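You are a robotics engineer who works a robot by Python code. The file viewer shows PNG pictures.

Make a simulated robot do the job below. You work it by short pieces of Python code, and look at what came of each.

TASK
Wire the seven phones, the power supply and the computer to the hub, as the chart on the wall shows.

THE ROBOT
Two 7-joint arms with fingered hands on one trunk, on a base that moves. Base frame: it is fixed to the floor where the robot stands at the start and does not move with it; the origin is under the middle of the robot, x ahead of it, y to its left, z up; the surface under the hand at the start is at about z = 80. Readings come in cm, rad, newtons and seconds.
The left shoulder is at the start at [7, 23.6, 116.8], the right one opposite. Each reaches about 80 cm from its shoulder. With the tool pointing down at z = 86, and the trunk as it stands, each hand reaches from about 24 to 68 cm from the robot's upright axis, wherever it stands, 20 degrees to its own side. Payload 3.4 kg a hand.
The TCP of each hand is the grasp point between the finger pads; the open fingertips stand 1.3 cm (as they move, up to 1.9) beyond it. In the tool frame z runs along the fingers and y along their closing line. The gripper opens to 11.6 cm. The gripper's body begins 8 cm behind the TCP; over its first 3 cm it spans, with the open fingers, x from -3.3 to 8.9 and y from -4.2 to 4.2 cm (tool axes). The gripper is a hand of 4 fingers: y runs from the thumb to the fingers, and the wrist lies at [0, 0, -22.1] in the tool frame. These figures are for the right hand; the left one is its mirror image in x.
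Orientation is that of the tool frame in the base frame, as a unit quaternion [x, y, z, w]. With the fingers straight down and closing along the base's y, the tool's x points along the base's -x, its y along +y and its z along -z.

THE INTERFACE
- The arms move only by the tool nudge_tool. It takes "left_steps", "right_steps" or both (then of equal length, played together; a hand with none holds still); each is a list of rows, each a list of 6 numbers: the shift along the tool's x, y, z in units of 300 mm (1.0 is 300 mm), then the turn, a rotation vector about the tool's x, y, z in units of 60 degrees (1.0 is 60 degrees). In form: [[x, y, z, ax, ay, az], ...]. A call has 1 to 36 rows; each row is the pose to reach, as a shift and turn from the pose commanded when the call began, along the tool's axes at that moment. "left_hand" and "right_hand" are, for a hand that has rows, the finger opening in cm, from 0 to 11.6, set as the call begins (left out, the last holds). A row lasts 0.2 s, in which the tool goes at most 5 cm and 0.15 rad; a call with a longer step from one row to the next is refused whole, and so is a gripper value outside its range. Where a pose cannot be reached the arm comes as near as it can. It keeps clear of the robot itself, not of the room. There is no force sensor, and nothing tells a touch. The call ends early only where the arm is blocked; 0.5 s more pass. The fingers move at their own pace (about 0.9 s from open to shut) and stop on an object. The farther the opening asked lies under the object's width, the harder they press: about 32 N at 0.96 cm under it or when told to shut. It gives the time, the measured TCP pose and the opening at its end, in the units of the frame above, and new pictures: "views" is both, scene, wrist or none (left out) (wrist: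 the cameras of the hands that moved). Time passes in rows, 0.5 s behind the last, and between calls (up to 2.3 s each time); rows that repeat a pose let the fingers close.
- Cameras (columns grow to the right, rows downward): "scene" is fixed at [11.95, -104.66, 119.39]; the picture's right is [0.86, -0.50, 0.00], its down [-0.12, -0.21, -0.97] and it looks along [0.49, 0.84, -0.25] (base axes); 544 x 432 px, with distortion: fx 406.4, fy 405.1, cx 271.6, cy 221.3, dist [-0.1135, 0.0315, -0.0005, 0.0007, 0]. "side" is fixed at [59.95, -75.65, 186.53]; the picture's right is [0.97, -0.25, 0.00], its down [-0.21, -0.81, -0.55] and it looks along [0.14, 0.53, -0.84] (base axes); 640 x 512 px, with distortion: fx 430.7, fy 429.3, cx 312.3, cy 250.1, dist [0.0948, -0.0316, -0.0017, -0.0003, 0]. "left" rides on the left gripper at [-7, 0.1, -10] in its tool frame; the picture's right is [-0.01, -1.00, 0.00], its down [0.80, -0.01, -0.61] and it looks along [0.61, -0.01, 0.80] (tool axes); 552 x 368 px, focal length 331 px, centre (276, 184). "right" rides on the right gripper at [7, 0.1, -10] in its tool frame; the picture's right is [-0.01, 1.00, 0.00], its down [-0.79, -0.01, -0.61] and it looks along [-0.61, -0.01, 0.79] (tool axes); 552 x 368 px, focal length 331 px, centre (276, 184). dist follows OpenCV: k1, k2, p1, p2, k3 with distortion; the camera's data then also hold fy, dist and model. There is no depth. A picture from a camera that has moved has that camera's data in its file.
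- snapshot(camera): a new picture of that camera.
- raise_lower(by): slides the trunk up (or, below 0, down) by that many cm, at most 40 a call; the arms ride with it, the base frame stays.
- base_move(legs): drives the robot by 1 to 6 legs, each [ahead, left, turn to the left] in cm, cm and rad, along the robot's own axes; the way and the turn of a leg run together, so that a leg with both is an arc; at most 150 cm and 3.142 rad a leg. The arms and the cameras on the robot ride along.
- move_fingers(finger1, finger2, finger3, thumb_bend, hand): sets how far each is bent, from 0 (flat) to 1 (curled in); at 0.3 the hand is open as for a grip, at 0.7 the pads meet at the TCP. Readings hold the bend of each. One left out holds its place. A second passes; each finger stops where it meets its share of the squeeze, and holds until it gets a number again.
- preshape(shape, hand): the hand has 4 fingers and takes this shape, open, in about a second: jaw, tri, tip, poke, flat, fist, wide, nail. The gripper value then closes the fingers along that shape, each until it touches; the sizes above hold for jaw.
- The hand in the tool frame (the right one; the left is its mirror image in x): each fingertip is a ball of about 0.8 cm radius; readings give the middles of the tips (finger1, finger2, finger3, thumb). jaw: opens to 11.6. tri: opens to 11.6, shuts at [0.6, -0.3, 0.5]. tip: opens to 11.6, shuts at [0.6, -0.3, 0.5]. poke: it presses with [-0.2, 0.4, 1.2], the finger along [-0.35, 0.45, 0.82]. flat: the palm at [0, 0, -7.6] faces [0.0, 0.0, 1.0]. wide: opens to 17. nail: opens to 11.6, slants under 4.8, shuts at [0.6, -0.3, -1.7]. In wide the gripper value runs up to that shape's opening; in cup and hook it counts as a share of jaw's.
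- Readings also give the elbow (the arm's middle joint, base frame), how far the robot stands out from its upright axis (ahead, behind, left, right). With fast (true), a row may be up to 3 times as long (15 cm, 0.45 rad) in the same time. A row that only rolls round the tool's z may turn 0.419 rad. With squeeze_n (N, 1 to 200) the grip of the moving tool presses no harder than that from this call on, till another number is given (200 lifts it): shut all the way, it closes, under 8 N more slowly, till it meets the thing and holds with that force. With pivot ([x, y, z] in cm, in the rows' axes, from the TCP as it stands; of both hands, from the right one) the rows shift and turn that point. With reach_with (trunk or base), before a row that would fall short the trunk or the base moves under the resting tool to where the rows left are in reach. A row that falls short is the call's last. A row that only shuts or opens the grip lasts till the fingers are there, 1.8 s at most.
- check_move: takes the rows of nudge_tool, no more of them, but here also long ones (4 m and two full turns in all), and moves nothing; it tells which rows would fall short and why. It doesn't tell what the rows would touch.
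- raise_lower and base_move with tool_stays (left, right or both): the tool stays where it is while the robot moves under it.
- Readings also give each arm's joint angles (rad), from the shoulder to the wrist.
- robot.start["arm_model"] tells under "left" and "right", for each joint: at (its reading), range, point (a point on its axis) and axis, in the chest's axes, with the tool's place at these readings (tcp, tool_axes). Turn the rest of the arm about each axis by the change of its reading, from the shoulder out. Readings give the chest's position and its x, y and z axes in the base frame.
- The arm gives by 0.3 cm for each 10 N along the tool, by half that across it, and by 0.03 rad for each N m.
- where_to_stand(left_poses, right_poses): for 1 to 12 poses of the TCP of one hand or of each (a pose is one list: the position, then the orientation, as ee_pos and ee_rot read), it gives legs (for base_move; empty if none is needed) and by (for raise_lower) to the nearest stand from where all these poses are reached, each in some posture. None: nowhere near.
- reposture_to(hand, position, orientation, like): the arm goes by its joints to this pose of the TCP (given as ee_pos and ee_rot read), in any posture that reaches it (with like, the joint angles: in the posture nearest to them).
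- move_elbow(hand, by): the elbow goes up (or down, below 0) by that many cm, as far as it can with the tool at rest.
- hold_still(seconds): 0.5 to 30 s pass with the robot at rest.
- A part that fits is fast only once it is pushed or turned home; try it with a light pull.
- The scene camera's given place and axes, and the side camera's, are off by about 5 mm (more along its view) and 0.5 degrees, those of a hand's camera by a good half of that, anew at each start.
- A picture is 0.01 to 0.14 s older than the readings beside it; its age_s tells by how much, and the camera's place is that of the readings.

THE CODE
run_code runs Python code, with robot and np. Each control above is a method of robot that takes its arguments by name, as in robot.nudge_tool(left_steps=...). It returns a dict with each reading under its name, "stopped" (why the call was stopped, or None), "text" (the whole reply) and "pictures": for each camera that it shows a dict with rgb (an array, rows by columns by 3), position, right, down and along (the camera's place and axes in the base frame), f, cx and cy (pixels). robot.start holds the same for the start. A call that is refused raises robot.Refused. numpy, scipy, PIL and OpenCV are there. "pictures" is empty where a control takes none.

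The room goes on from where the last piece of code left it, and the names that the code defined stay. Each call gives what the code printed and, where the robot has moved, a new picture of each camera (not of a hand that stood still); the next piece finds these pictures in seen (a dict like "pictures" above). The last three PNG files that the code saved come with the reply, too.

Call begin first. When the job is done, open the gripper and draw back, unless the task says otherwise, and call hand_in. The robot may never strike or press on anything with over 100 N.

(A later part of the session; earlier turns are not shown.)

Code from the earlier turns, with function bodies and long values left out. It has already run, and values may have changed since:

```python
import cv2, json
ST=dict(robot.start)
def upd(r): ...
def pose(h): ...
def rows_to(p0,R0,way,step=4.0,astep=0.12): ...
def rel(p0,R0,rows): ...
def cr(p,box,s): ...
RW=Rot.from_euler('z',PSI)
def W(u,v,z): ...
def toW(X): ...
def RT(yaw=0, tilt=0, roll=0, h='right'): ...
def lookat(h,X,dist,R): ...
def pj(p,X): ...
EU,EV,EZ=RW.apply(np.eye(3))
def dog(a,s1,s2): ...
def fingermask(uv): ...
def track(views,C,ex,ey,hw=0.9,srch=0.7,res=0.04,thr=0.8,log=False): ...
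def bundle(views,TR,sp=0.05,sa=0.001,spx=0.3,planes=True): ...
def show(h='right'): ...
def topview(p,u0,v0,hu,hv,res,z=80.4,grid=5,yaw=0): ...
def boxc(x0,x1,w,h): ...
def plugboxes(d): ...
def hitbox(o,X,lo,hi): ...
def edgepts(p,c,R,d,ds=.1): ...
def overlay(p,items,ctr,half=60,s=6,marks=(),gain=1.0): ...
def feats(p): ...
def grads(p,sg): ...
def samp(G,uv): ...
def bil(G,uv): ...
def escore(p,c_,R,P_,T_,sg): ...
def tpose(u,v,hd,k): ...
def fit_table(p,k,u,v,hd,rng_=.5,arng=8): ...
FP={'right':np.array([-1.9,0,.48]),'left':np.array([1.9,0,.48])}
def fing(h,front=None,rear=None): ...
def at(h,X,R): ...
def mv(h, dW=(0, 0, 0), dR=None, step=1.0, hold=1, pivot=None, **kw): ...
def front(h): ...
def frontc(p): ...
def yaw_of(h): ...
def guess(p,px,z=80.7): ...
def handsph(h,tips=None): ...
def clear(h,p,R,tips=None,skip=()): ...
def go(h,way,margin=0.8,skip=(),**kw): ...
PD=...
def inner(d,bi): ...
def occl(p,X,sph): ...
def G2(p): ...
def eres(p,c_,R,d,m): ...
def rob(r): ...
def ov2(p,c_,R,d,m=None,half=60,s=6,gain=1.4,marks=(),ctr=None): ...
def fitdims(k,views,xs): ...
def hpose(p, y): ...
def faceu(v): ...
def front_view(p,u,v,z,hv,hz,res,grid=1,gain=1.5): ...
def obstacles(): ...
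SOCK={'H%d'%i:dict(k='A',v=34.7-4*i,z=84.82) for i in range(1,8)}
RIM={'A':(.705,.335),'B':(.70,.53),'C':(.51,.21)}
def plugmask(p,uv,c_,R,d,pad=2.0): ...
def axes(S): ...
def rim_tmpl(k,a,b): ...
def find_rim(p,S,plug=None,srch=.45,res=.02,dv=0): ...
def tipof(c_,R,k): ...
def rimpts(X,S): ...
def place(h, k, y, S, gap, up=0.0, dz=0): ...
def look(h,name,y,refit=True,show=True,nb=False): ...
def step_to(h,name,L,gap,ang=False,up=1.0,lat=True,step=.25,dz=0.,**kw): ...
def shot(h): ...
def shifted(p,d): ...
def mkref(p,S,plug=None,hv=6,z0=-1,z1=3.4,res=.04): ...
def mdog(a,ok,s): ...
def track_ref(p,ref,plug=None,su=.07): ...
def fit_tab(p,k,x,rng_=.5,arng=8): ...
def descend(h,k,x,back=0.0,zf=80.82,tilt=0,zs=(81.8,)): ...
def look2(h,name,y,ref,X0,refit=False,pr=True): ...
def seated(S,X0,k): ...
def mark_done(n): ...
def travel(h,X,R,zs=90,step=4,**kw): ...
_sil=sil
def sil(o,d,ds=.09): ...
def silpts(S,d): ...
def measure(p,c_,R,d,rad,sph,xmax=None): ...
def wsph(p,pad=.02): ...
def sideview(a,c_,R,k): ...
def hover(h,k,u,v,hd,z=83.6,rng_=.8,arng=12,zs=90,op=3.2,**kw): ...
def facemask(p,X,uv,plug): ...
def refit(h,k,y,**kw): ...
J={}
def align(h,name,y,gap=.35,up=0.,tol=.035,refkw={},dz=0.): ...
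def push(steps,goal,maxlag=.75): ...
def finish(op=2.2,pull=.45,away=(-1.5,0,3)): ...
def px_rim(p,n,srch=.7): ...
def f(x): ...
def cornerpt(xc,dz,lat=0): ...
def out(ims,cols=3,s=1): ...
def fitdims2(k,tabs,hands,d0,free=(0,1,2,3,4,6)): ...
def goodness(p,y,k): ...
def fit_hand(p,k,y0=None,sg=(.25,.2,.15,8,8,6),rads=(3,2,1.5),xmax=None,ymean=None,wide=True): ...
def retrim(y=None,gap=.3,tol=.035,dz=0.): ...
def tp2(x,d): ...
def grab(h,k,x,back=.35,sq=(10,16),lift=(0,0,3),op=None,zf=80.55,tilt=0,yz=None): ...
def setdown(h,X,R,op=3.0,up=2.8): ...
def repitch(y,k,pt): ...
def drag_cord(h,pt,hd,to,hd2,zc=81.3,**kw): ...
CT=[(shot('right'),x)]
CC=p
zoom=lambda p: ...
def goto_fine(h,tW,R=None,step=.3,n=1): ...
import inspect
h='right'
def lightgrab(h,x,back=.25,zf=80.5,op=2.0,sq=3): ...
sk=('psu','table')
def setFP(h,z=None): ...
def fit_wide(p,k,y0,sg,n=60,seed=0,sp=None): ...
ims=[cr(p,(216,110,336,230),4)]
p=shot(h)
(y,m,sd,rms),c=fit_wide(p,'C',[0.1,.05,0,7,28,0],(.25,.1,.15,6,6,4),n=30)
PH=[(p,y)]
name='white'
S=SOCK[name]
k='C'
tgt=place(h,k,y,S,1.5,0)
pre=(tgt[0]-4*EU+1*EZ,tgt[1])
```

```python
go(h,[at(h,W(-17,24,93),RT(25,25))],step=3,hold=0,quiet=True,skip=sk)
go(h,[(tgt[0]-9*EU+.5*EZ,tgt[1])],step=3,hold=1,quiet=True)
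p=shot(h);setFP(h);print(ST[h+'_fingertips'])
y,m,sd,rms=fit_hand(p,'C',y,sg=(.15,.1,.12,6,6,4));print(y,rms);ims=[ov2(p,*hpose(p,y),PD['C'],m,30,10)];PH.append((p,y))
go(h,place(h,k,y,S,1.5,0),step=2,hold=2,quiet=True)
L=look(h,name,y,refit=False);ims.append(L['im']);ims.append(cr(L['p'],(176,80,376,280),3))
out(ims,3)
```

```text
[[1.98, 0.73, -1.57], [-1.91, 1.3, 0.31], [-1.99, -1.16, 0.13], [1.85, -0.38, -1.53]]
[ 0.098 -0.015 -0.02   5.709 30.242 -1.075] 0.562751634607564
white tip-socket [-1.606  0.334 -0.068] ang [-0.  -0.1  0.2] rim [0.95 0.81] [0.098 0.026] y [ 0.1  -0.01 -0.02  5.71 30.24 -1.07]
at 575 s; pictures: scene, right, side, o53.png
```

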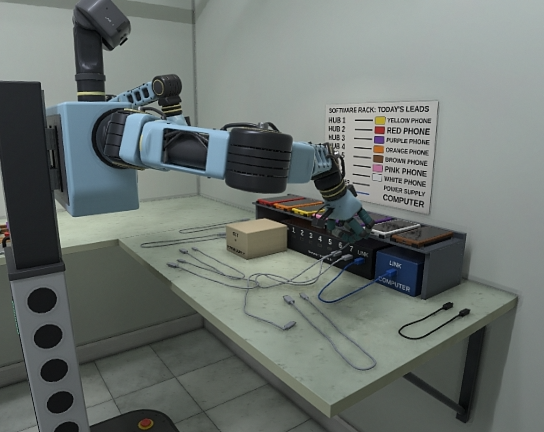

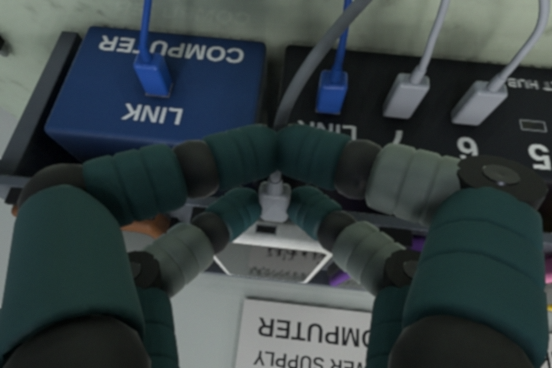

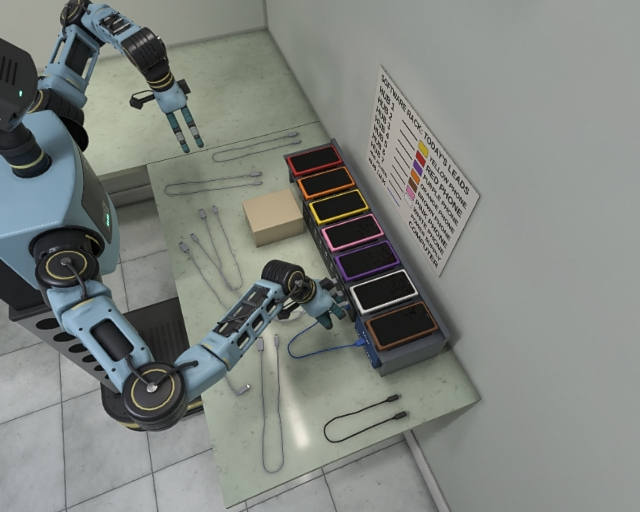

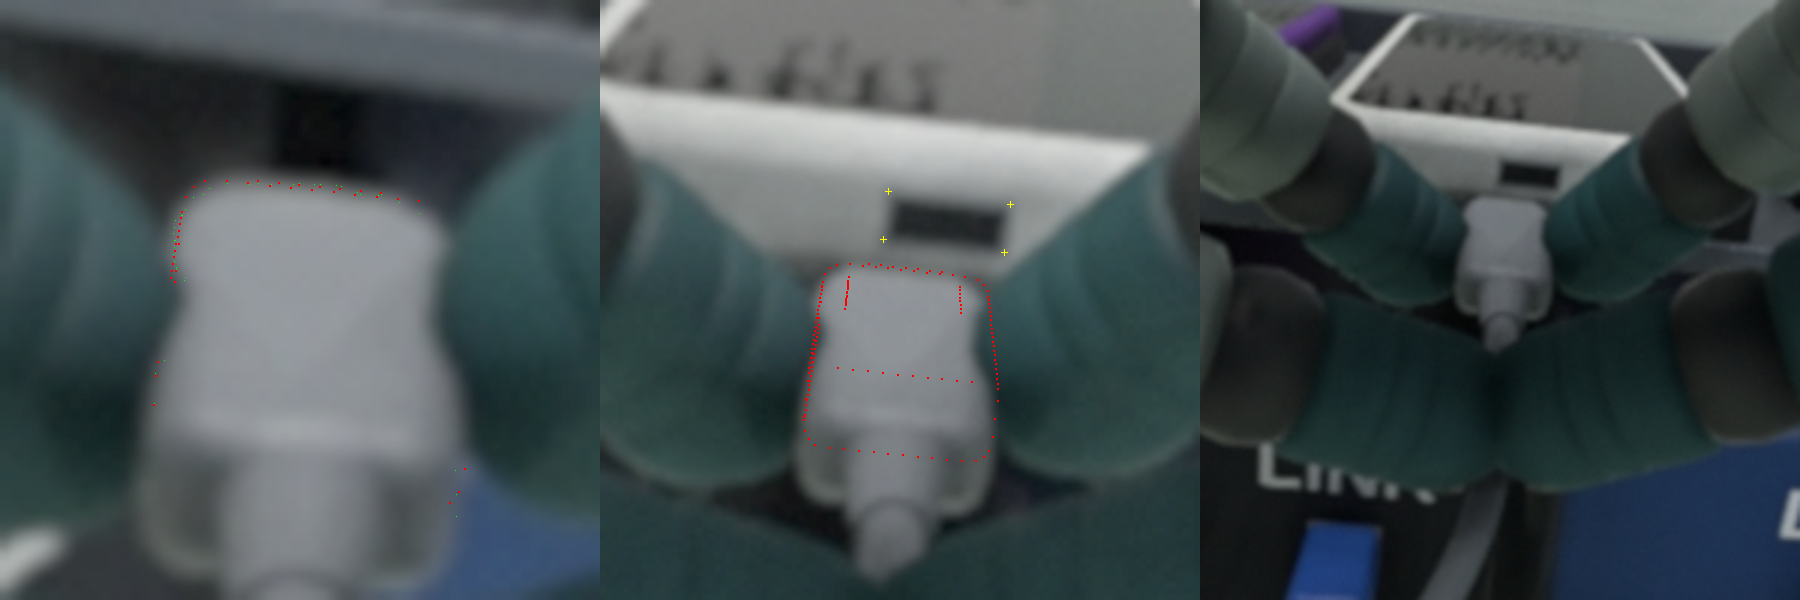

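```python
PH.append((L['p'],y));REFW=L
p0,R0_=pose(h)
go(h,[(p0-5*EU,R0_),(p0-14*EU+12*EV+7*EZ,R0_)],step=3,hold=1,quiet=True)
c_,R=hpose(shot(h),y);X=c_+R.apply([1.0,0,0])
for yaw,tilt in((-100,40),(-105,45),(-110,35)):
    Rl=RT(yaw,tilt,h='left');pl=lookat('left',X,21,Rl);print(toW(pl),clear('left',pl,Rl))
    print(robot.check_move(left_steps=rel(*pose('left'),rows_to(*pose('left'),[(pl+6*EV+3*EZ,Rl),(pl,Rl)],12,.5)))['text'][:300])
```

```text
[-14.853  20.175 100.784] (np.float64(3.05), 'other')
every row is in reach
left fingertips at the last pose, as now bent (base frame): [[56.1, -11.7, 100.5], [55.9, -14.6, 103.0], [74.7, -16.0, 102.9], [74.9, -13.2, 100.5]]
[-14.088  20.099 100.02 ] (np.float64(3.48), 'other')
every row is in reach
left fingertips at the last pose, as now bent (base frame): [[57.1, -10.9, 99.6], [56.7, -13.6, 102.3], [75.4, -16.7, 102.2], [75.8, -14.1, 99.6]]
[-13.441  19.634 101.537] (np.float64(4.09), 'other')
every row is in reach
left fingertips at the last pose, as now bent (base frame): [[58.2, -10.5, 101.5], [57.4, -13.5, 103.7], [75.8, -18.2, 103.6], [76.5, -15.3, 101.5]]
at 577 s; pictures: scene, right, side
```

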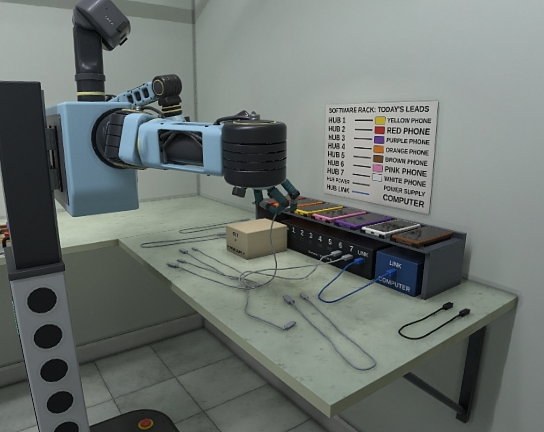

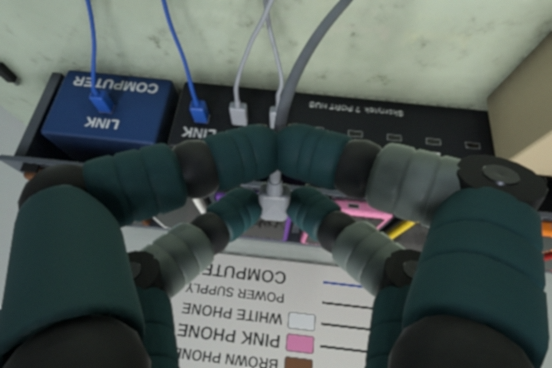

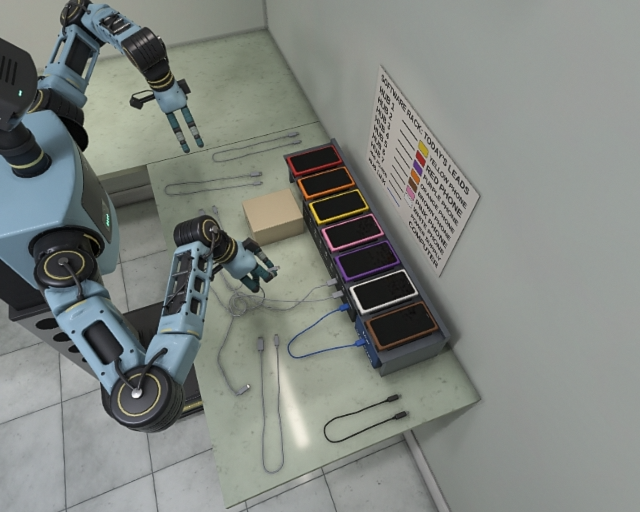

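```python
Rl=RT(-105,45,h='left');pl=lookat('left',X,20,Rl)
go('left',[(pl+14*EV+5*EZ,Rl),(pl,Rl)],step=4,hold=2,quiet=True)
a=shot('left');p=shot(h);SV=[(a,p)]
c_,R=hpose(p,y)
out([ov2(a,c_,R,PD['C'],None,40,8,gain=1.2),cr(a,(0,0,552,368),1.7)],2)
```

```text
at 582 s; pictures: scene, left, side, o54.png
```

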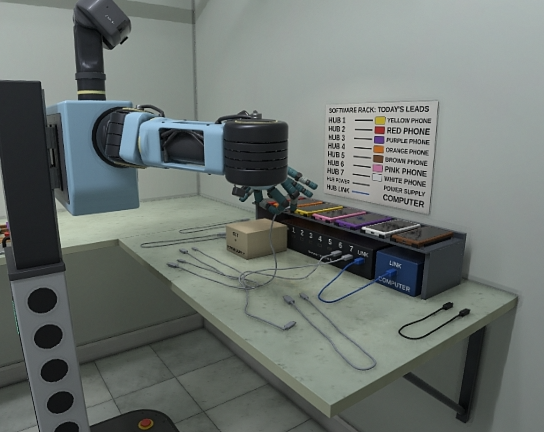

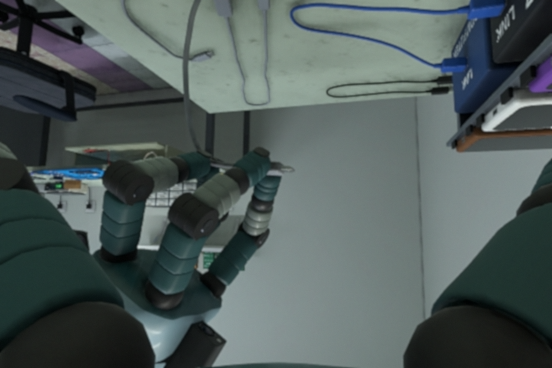

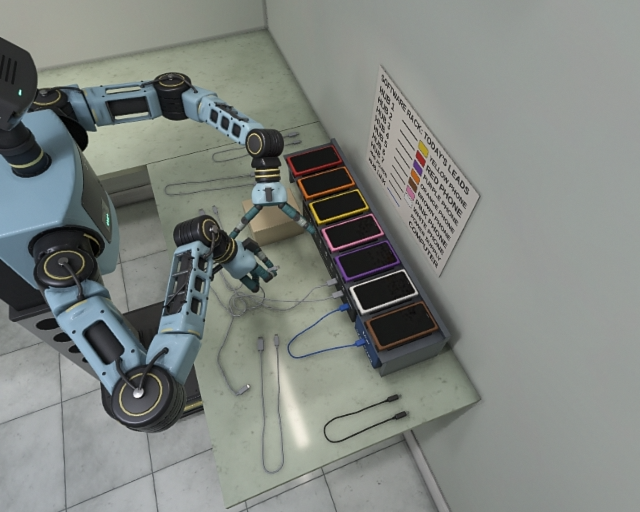

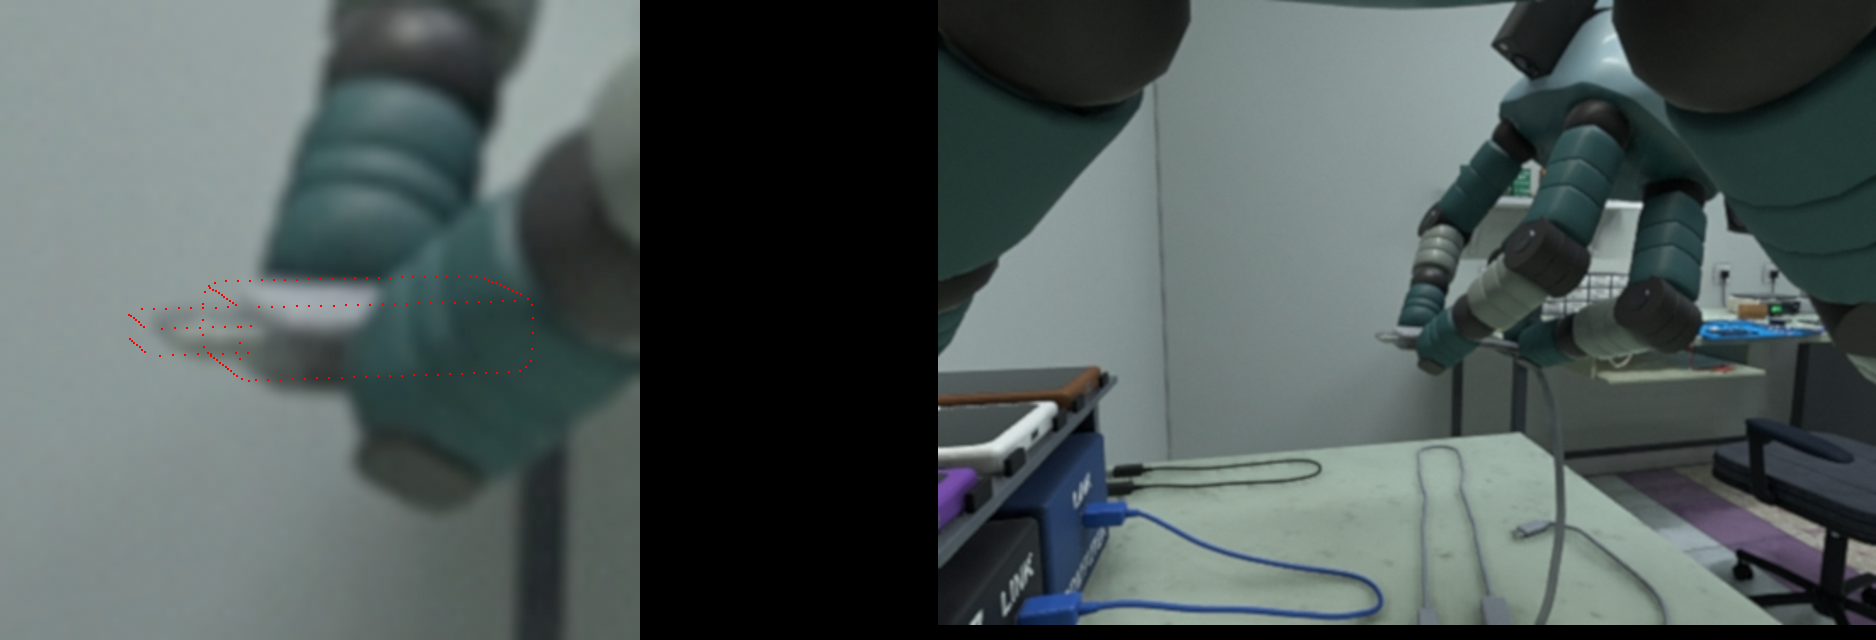

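```python
from scipy import ndimage as ndi
def teal(p):
    if '_teal' not in p:
        a=cv2.GaussianBlur(p['rgb'].astype(np.float32),(0,0),.7)+6
        q=np.log(a[...,1]/a[...,0]);q2=np.log(a[...,2]/a[...,0]);q3=np.log(a[...,2]/a[...,1])
        p['_teal']=(q>.22)&(q2>.16)&(q3<.3)
    return p['_teal']
_measure0=globals().get('_measure0',measure)
def measure(p,c_,R,d,rad,sph,xmax=None):
    o=R.inv().apply(p['position']-c_);S=sil(o,d);P_,T_=silpts(S,d)
    ok=np.ones(len(S),bool);e=.05
    ok&=~((S[:,0]==1)&(hitbox(o,P_,-d[:3]+e,d[:3]-e)|(P_[:,0]<d[0]+.05)))
    ok&=~((S[:,0]==0)&hitbox(o,P_,np.array([d[0],-d[4],-d[5]]),np.array([d[0]+d[3],d[4],d[5]]))&(o[0]>0))
    rr=.34 if d[1]>.7 else .3
    ok&=~hitbox(o,P_,np.array([-d[0]-3,-rr,-rr]),np.array([-d[0]+.03,rr,rr]))
    if xmax is not None: ok&=P_[:,0]<xmax
    if o[0]<-5 and abs(o[1])<3: ok&=(S[:,7]>.8)
    X=c_+R.apply(P_);uv=pj(p,X);t=pj(p,X+.01*R.apply(T_))-uv;t/=np.linalg.norm(t,axis=1)[:,None]+1e-9;n=np.c_[-t[:,1],t[:,0]]
    if sph is not None:
        oc=occl(p,X,sph);T=teal(p);near=np.zeros(len(X),bool)
        for k in(-2,-1,0,1,2):
            q=np.clip(np.round(uv+k*n).astype(int),0,[551,367]);near|=T[q[:,1],q[:,0]]
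        ok&=~(oc&near)
    S,uv,t,n=S[ok],uv[ok],t[ok],n[ok]
    ks=np.arange(-rad,rad+.01,.25);M=np.zeros((len(S),len(ks)));tw=np.where(S[:,1]==S[:,2],.3,1)[:,None]
    for a,k in enumerate(ks):
        g=sum(bil(G2(p),uv+k*n+w*t*tw) for w in(-1,0,1))/3;M[:,a]=np.linalg.norm(g[:,:3]*n[:,:1]+g[:,3:]*n[:,1:],axis=1)
    lm=np.zeros_like(M);lm[:,1:-1]=M[:,1:-1]*(M[:,1:-1]>=M[:,:-2])*(M[:,1:-1]>=M[:,2:])
    a=np.argmax(lm*np.exp(-.5*(ks/(rad*.8))**2),1);mg=lm[np.arange(len(a)),a];ok=mg>1.5
    return S[ok],(uv+ks[a][:,None]*n)[ok],n[ok],(S[:,7]*np.sqrt(np.clip(mg/8,0,1)))[ok]
ims=[]
for pp,_ in PH+[(p,y)]:
    yy,m,sd,rms=fit_hand(pp,'C',[-.05,0,-.1,6,22,-1],sg=(.15,.1,.12,6,5,4));print(yy.round(2),round(rms,2),sd.round(2));ims.append(ov2(pp,*hpose(pp,yy),PD['C'],m,30,7))
ims.append(ov2(a,*hpose(p,yy),PD['C'],None,30,7,gain=1.2))
ims.append(cv2.resize((teal(PH[0][0])[140:210,240:310]*255).astype(np.uint8),(420,420),interpolation=0)[...,None].repeat(3,2))
out(ims,3)
```

```text
[-0.02  0.02 -0.15  7.57 25.41 -3.48] 0.53 [0.07 0.01 0.09 2.   0.69 0.59]
[-0.04  0.03 -0.14  5.22 23.73 -2.23] 0.44 [0.07 0.01 0.09 2.12 0.69 0.6 ]
[-0.07  0.01 -0.1   4.36 21.62 -2.12] 0.56 [0.07 0.01 0.08 1.9  0.87 0.53]
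[ 0.   -0.01 -0.08  7.22 27.88 -2.19] 0.57 [0.08 0.01 0.09 2.11 0.74 0.69]
at 582 s; pictures: o55.png
```

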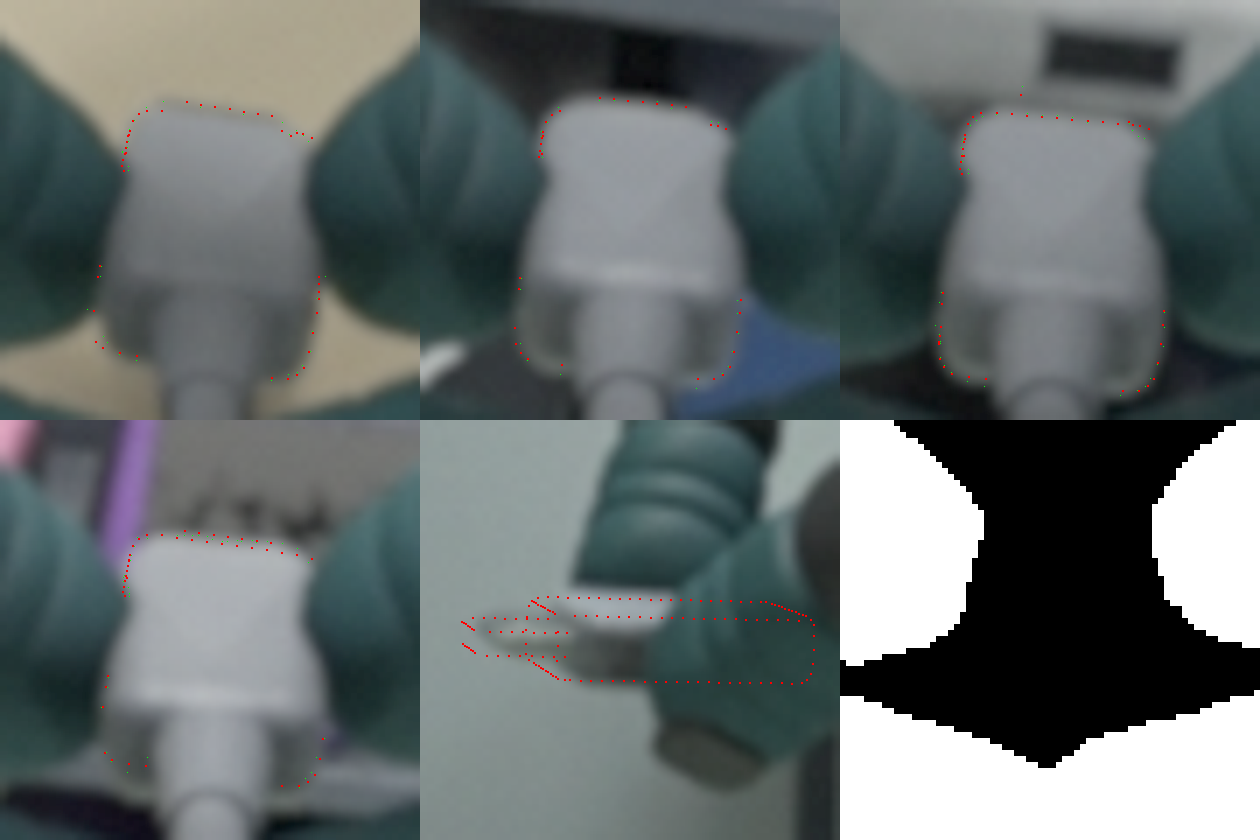

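```python
pl0,Rl0=pose('left')
go('left',[(pl0+16*EV+6*EZ,Rl0)],step=4,hold=0,quiet=True)
y=np.array([-.1,.02,-.08,5.5,23,-2.3])
tgt=place(h,k,y,S,1.5,0)
go(h,[(tgt[0]-6*EU+1*EZ,tgt[1])],step=3,hold=0,quiet=True)
RIM['C']=(.52,.235)
ims=align(h,name,y,gap=.3,up=0,refkw=dict(hv=4.5,z0=-1.2,z1=.8))
L=J['L'];yy,m,sd,rms=fit_hand(L['p'],'C',y,sg=(.1,.1,.08,4,3,3),wide=False);print(yy,rms)
ims.append(cr(L['p'],(246,130,306,190),7.3))
out(ims,3)
```

```text
white tip-socket [-1.355  0.139  0.099] ang [-0.   0.  -0.2] rim [0.91 0.79] [0.02 0.05] y [-0.1   0.02 -0.08  5.5  23.   -2.3 ]
white off [-0.77 -0.03 -0.05] ang [-0.  -0.1 -0.2] trk 0.99 [ 0.01 -0.07  0.03] y 
white off [-0.35  0.01 -0.11] ang [-0.   0.  -0.2] trk 0.99 [-0.01 -0.08  0.02] y 
white off [-0.11 -0.06  0.03] ang [ 0.  -0.3 -0.1] trk 0.99 [-0.01  0.   -0.17] y 
white off [-0.37 -0.15 -0.06] ang [-0.1 -0.2 -0.2] trk 1.0 [ 0.   -0.17 -0.14] y 
white off [-0.44 -0.07  0.  ] ang [-0.  -0.2 -0.2] trk 0.99 [-0.02 -0.25  0.1 ] y 
white off [-0.19  0.33  0.01] ang [ 0.1 -0.2 -0.1] trk 0.99 [-0.04  0.2  -0.07] y 
[-0.089  0.003 -0.063  3.954 22.627 -2.248] 0.5684916342366084
at 592 s; pictures: scene, right, left, side, o56.png
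```

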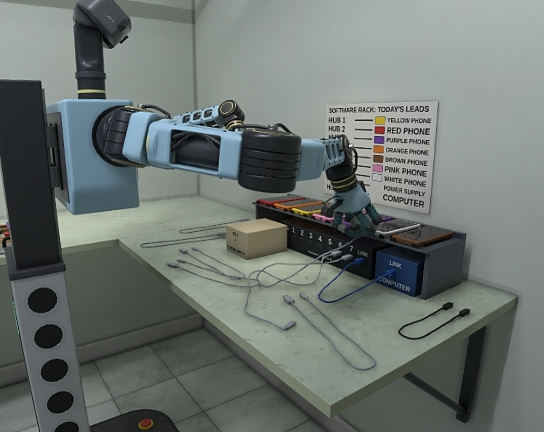

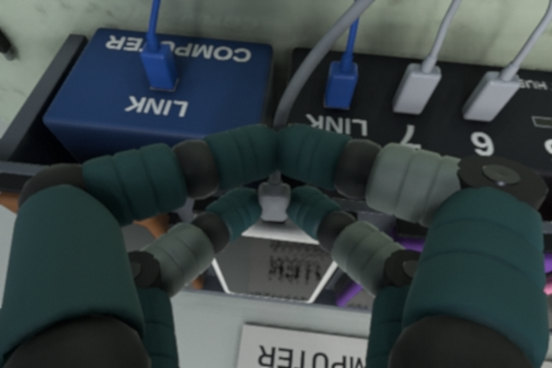

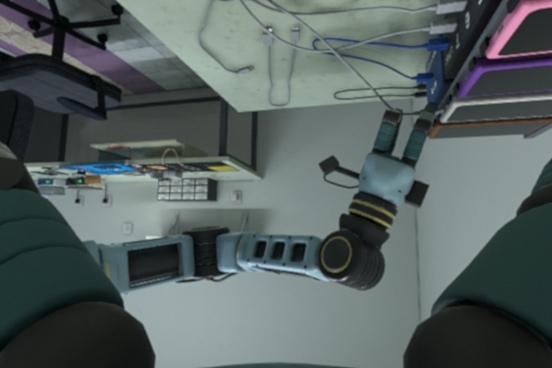

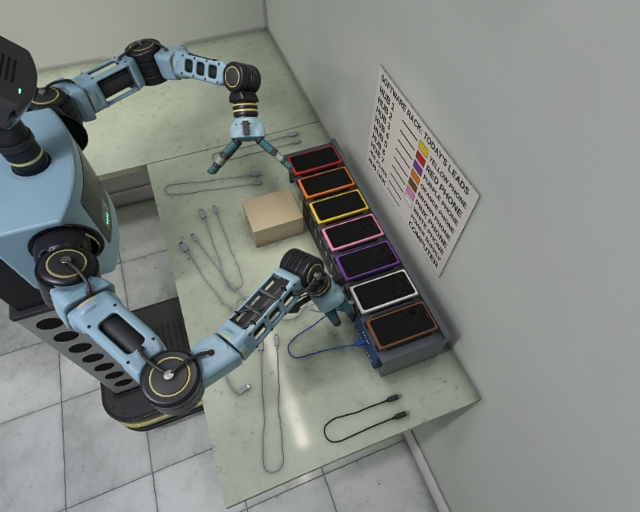

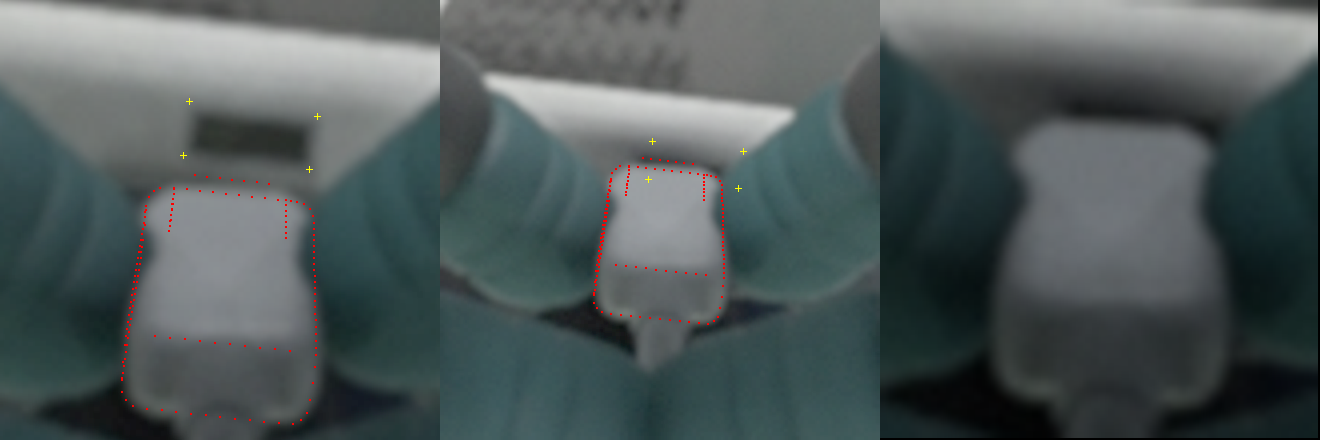

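```python
y=np.array([-.1,.01,-.07,4.5,22.7,-2.25])
REFC=dict(hv=10,z0=-11,z1=.8,res=.06)
ims=align(h,name,y,gap=.35,up=0,refkw=REFC)
L=J['L'];yy,m,sd,rms=fit_hand(L['p'],'C',y,sg=(.1,.1,.08,4,3,3),wide=False);print(yy,rms)
ims.append(cr(L['p'],(246,130,306,190),7.3))
ref=J['ref'];ims.append((np.clip((ref['a']-3)/2.5,0,1)*255*(.4+.6*ref['ok']))[::-1,::-1,None].repeat(3,2).astype(np.uint8))
out(ims,4)
```

```text
white tip-socket [-1.46   0.081 -0.034] ang [ 0.3 -0.2  0.3] rim [0.93 0.99] [-0.009 -0.029] y [-0.1   0.01 -0.07  4.5  22.7  -2.25]
white off [-0.81 -0.05 -0.12] ang [-0.1  0.3  0.3] trk 0.99 [-0.01 -0.17 -0.12] y 
white off [-0.36 -0.03 -0.1 ] ang [-0.2  0.3  0.3] trk 0.97 [ 0.1  -0.01 -0.18] y 
white off [-0.32  0.07  0.15] ang [-0.2  0.2  0.2] trk 0.93 [ 0.1  -0.   -0.15] y 
white off [-0.31  0.   -0.09] ang [-0.2  0.2  0.3] trk 0.96 [ 0.17 -0.01 -0.16] y 
white off [-0.39  0.07  0.02] ang [-0.3  0.1  0.3] trk 0.94 [ 0.08 -0.01 -0.12] y 
white off [-0.34 -0.09 -0.02] ang [-0.1  0.2  0.2] trk 0.97 [ 0.14  0.01 -0.17] y 
[-0.108  0.004 -0.078  1.611 24.907 -1.777] 0.321602972116862
at 598 s; pictures: scene, side, o57.png
```

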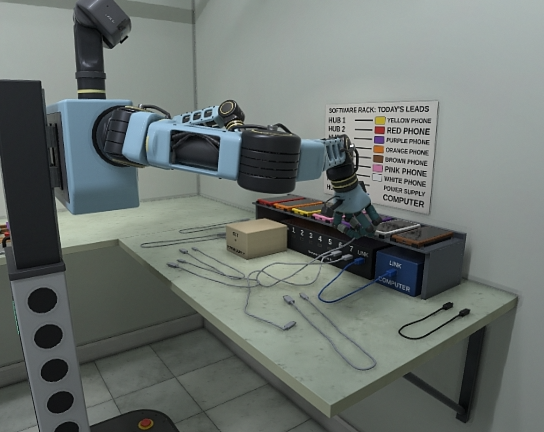

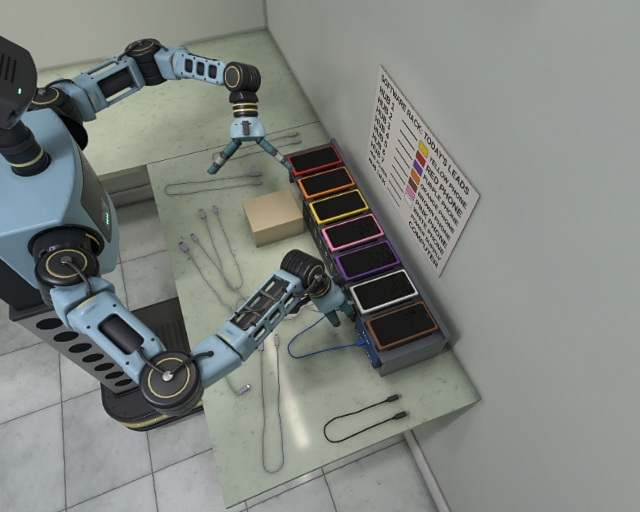

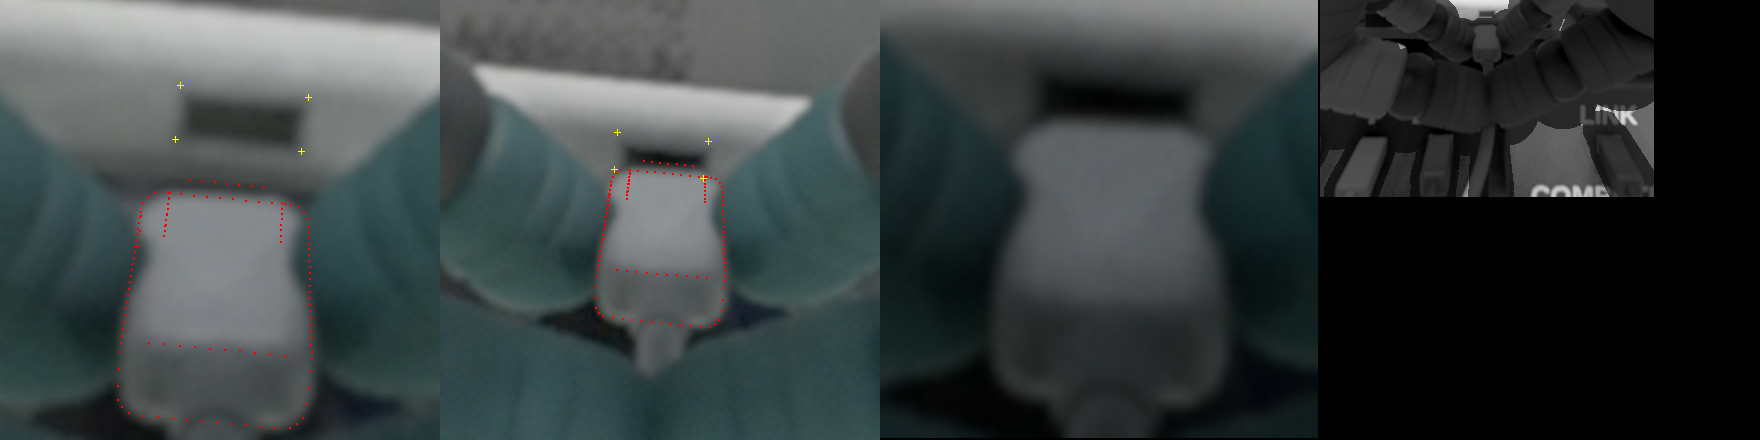

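```python
ims=[];z2=lambda p:cr(p,(241,120,311,190),6)
en=RW.inv().apply(axes(S)[0]);cmd=J['L']['off'][0]
for s_ in(.3,.2,.2):
    mv(h,en*s_,step=.15,hold=0);cmd+=s_;L=look2(h,name,y,J['ref'],J['X0']);J['L']=L;ims.append(z2(L['p']));print(round(cmd,2),ST[h+'_fingertips'])
out(ims,4)
```

```text
white off [-0.16 -0.04  0.05] ang [-0.1  0.3  0.3] trk 0.94 [ 0.09 -0.05 -0.16] y 
-0.04 [[1.98, 0.73, -1.57], [-1.92, 1.22, 0.33], [-1.99, -1.16, 0.13], [1.85, -0.38, -1.53]]
white off [-0.09 -0.01  0.09] ang [-0.1  0.2  0.3] trk 0.95 [ 0.04 -0.07  0.04] y 
0.16 [[1.98, 0.73, -1.57], [-1.92, 1.22, 0.33], [-1.99, -1.16, 0.13], [1.85, -0.38, -1.53]]
white off [ 0.07 -0.01  0.1 ] ang [-0.2  0.2  0.3] trk 0.97 [-0.1  -0.12 -0.08] y 
0.36 [[1.98, 0.73, -1.57], [-1.92, 1.22, 0.33], [-1.99, -1.16, 0.13], [1.85, -0.38, -1.53]]
at 600 s; pictures: scene, right, side, o58.png
```

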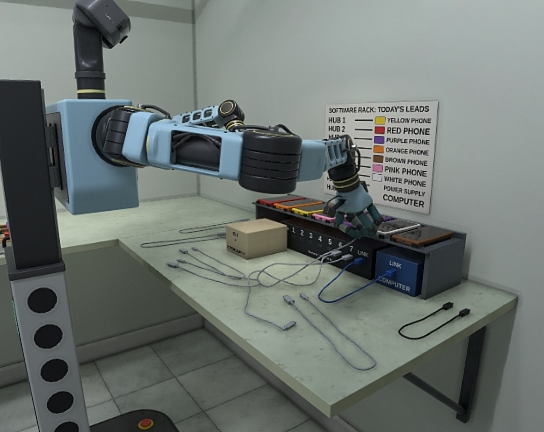

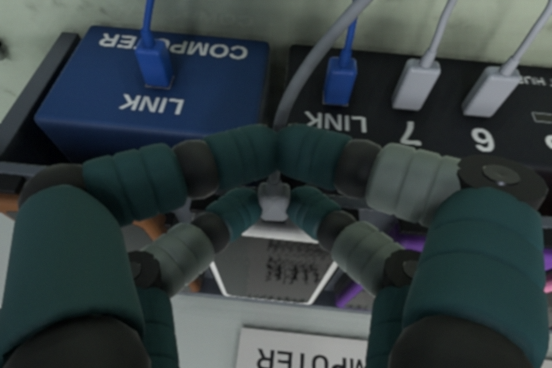

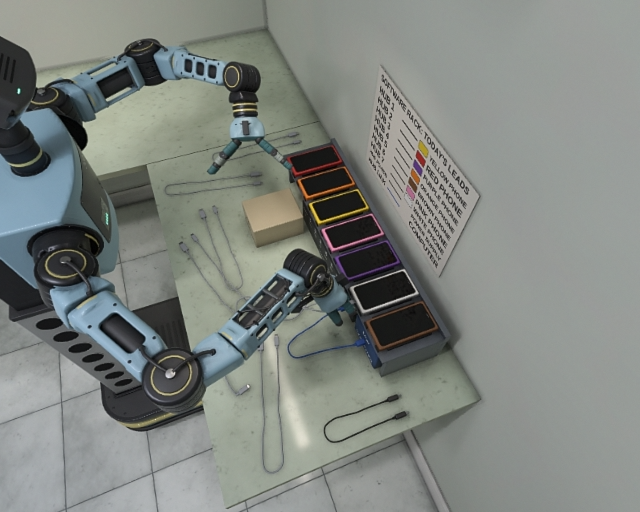

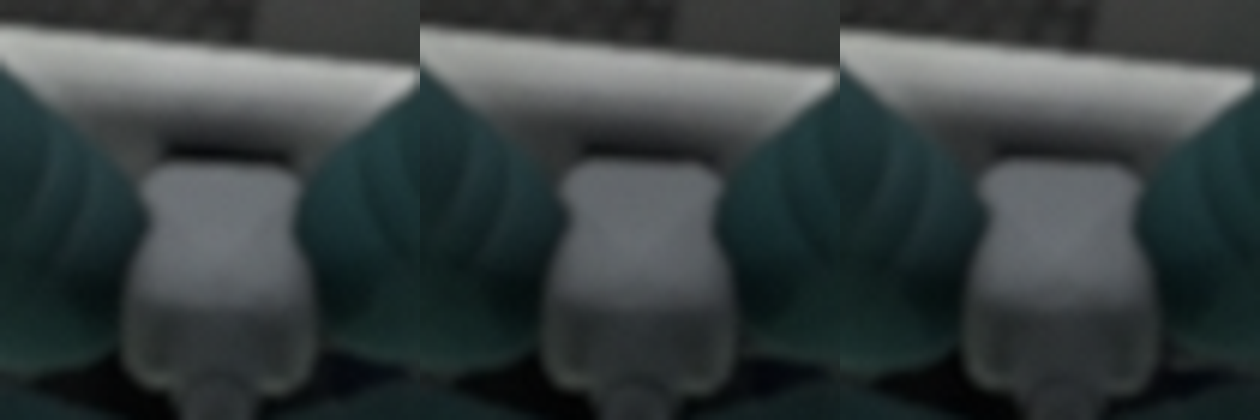

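```python
def newref(L,kw=None):
    S=SOCK[J['name']];J['ref']=mkref(L['p'],S,(*hpose(L['p'],J['y']),PD[S['k']]),**(kw or REFC))
newref(L)
ims=[]
for d in((-.4,0,0),(0,0,-.1),(.3,0,0),(.2,0,0),(.15,0,0)):
    mv(h,d,step=.2,hold=0);cmd+=d[0];L=look2(h,name,y,J['ref'],J['X0']);J['L']=L;ims.append(z2(L['p']));print('   cmd',round(cmd,2))
out(ims,5)
```

```text
white off [-0.25  0.1   0.09] ang [-0.2  0.1  0.4] trk 1.0 [-0.02  0.03  0.05] y 
   cmd -0.04
white off [-0.25  0.07 -0.03] ang [-0.1  0.2  0.3] trk 0.99 [-0.08  0.07 -0.01] y 
   cmd -0.04
white off [-0.09  0.02  0.03] ang [-0.2  0.1  0.3] trk 0.99 [-0.15  0.09 -0.06] y 
   cmd 0.26
white off [ 0.12  0.   -0.04] ang [-0.2  0.3  0.3] trk 1.0 [-0.07 -0.01  0.04] y 
   cmd 0.46
white off [ 0.23 -0.04 -0.  ] ang [-0.3  0.2  0.3] trk 1.0 [ 0.02 -0.04 -0.01] y 
   cmd 0.61
at 604 s; pictures: scene, side, o59.png
```

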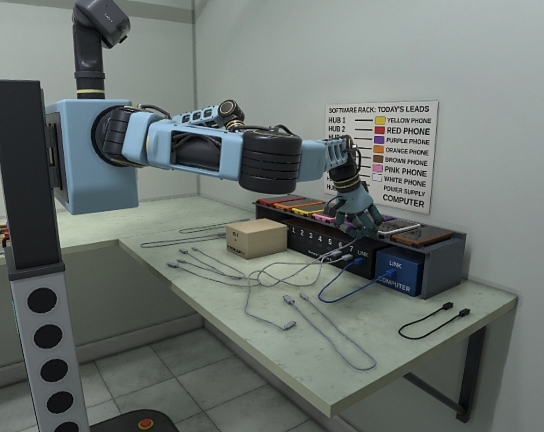

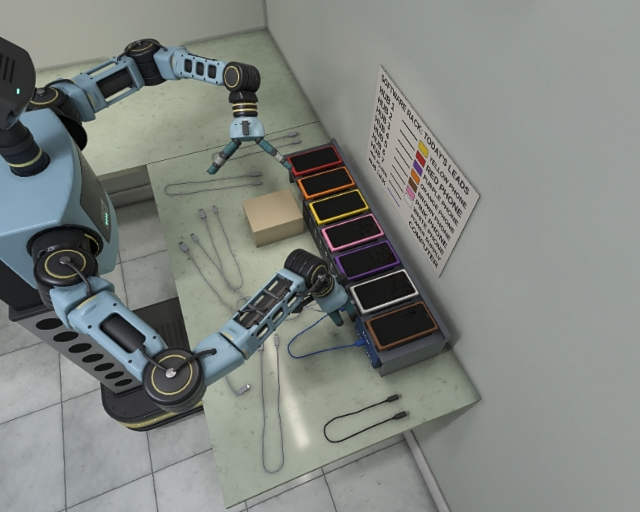

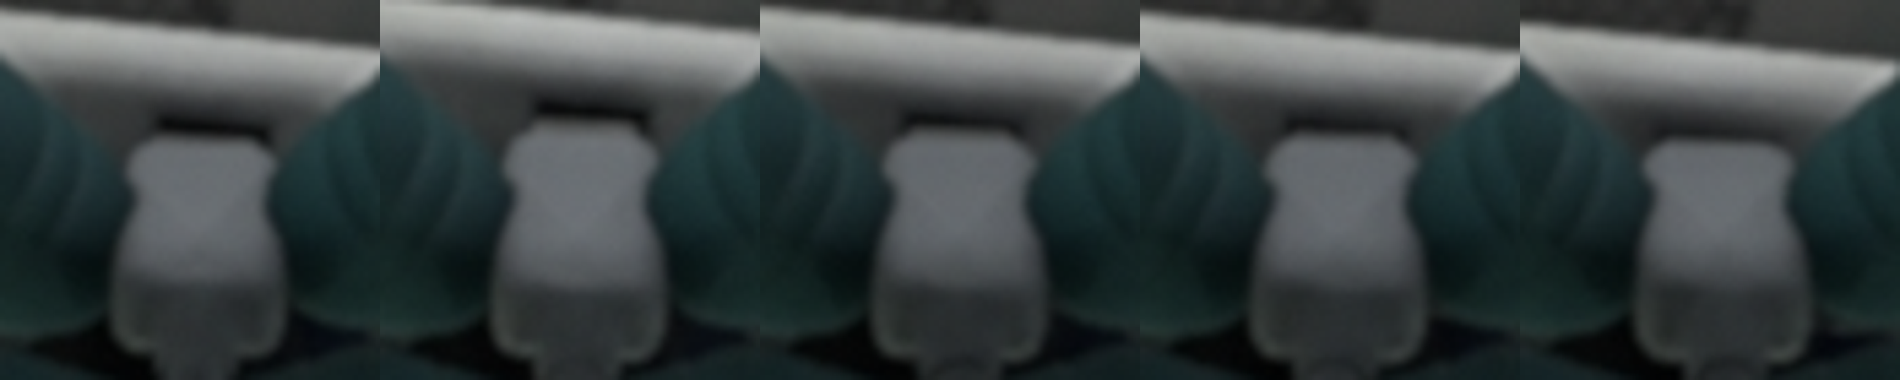

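```python
mv(h,(-.25,0,0),step=.2,hold=0);cmd-=.25
X=W(S['u']-.4,S['v'],S['z'])
best=None
for yaw,tilt,dist in((-92,30,21),(-92,25,20),(-90,28,22),(-88,32,23)):
    Rl=RT(yaw,tilt,h='left');pl=lookat('left',X,dist,Rl);print(yaw,tilt,dist,toW(pl),clear('left',pl,Rl),clear('left',pl,Rl,skip=('other',)))
Rl=RT(-92,30,h='left');pl=lookat('left',X,22,Rl)
go('left',[(pl+8*EV+4*EZ,Rl),(pl,Rl)],step=3,hold=2,quiet=True,margin=1.2)
a=shot('left');uv=pj(a,X).astype(int)
out([cr(a,(uv[0]-40,uv[1]-30,uv[0]+40,uv[1]+30),10),cr(a,(0,0,552,368),1.6)],2)
```

```text
-92 30 21 [-0.822  8.24  95.645] (np.float64(1.64), 'phones') (np.float64(1.64), 'phones')
-92 25 20 [-0.858  7.068 95.895] (np.float64(1.28), 'other') (np.float64(2.08), 'phones')
-90 28 22 [-1.117  9.047 96.35 ] (np.float64(2.42), 'phones') (np.float64(2.42), 'phones')
-88 32 23 [-1.482 10.207 96.057] (np.float64(1.98), 'phones') (np.float64(1.98), 'phones')
at 607 s; pictures: scene, left, side, o60.png
```

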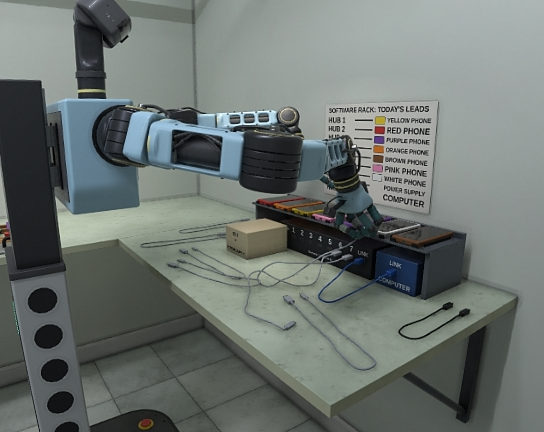

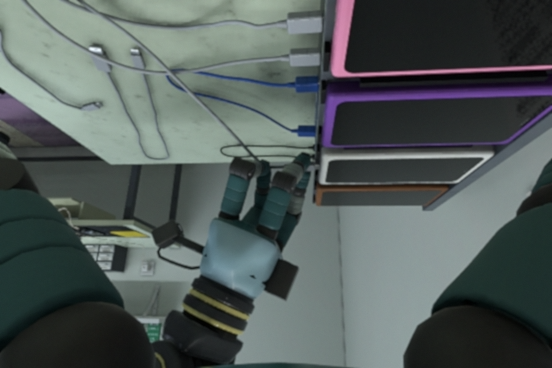

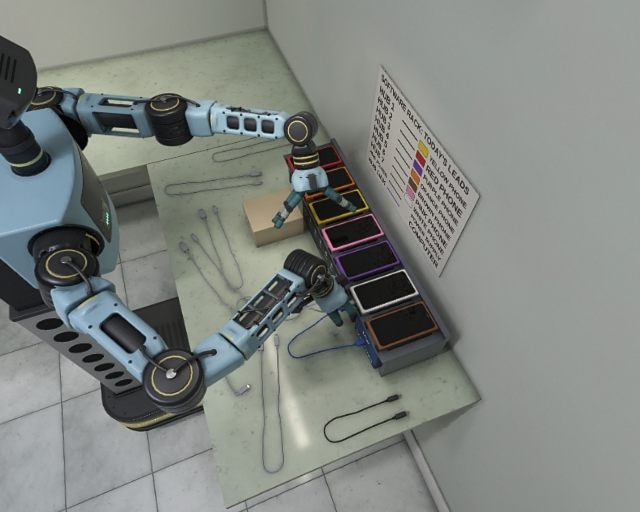

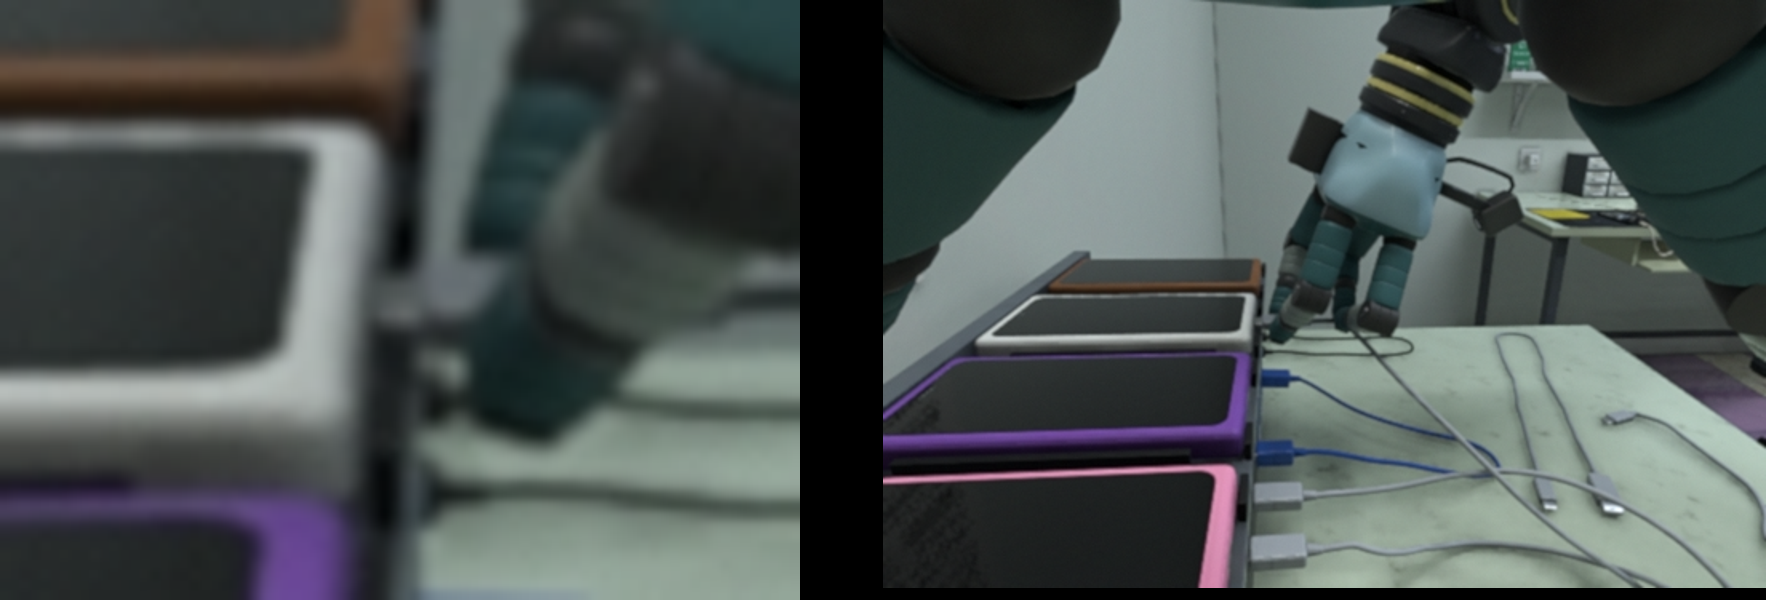

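```python
print(toW(pose('left')[0]),toW(pl),ST['left_joint angles'])
def lz(X,s=8):
    a=shot('left');uv=pj(a,X).astype(int);return cr(a,(uv[0]-22,uv[1]-22,uv[0]+30,uv[1]+22),s)
ims=[];im2=[]
for d in((.3,0,0),(.15,0,0),(.15,0,0),(.15,0,0)):
    mv(h,d,step=.15,hold=0);cmd+=d[0];L=look2(h,name,y,J['ref'],J['X0']);J['L']=L;ims.append(z2(L['p']));im2.append(lz(X));print('   cmd',round(cmd,2),ST[h+'_fingertips'])
    if L['off'][0]>.55: break
out(ims+im2,len(ims))
```

```text
[ -3.439  20.316 100.95 ] [-0.795  9.162 96.03 ] [1.609, -0.358, -1.435, 0.23, 1.974, -1.361, -2.679]
white off [ 0.21 -0.08 -0.01] ang [-0.2  0.3  0.2] trk 1.0 [-0.07  0.04  0.02] y 
   cmd 0.66 [[1.98, 0.73, -1.57], [-1.85, 1.38, 0.3], [-1.99, -1.16, 0.13], [1.85, -0.38, -1.53]]
white off [ 0.3  -0.13 -0.01] ang [-0.1  0.2  0.3] trk 1.0 [-0.05 -0.12 -0.07] y 
   cmd 0.81 [[1.98, 0.73, -1.57], [-1.85, 1.38, 0.3], [-1.99, -1.16, 0.13], [1.85, -0.38, -1.53]]
white off [ 0.41 -0.18  0.06] ang [-0.1  0.1  0.2] trk 1.0 [-0.04  0.08 -0.05] y 
   cmd 0.96 [[1.98, 0.73, -1.57], [-1.94, 1.21, 0.22], [-1.99, -1.16, 0.13], [1.85, -0.38, -1.53]]
white off [ 0.58 -0.18 -0.03] ang [-0.2  0.2  0.1] trk 1.0 [-0.    0.03 -0.14] y 
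   cmd 1.11 [[1.98, 0.73, -1.57], [-1.85, 1.08, 0.28], [-1.94, -1.33, 0.12], [1.85, -0.38, -1.53]]
at 610 s; pictures: scene, right, side, o61.png
```

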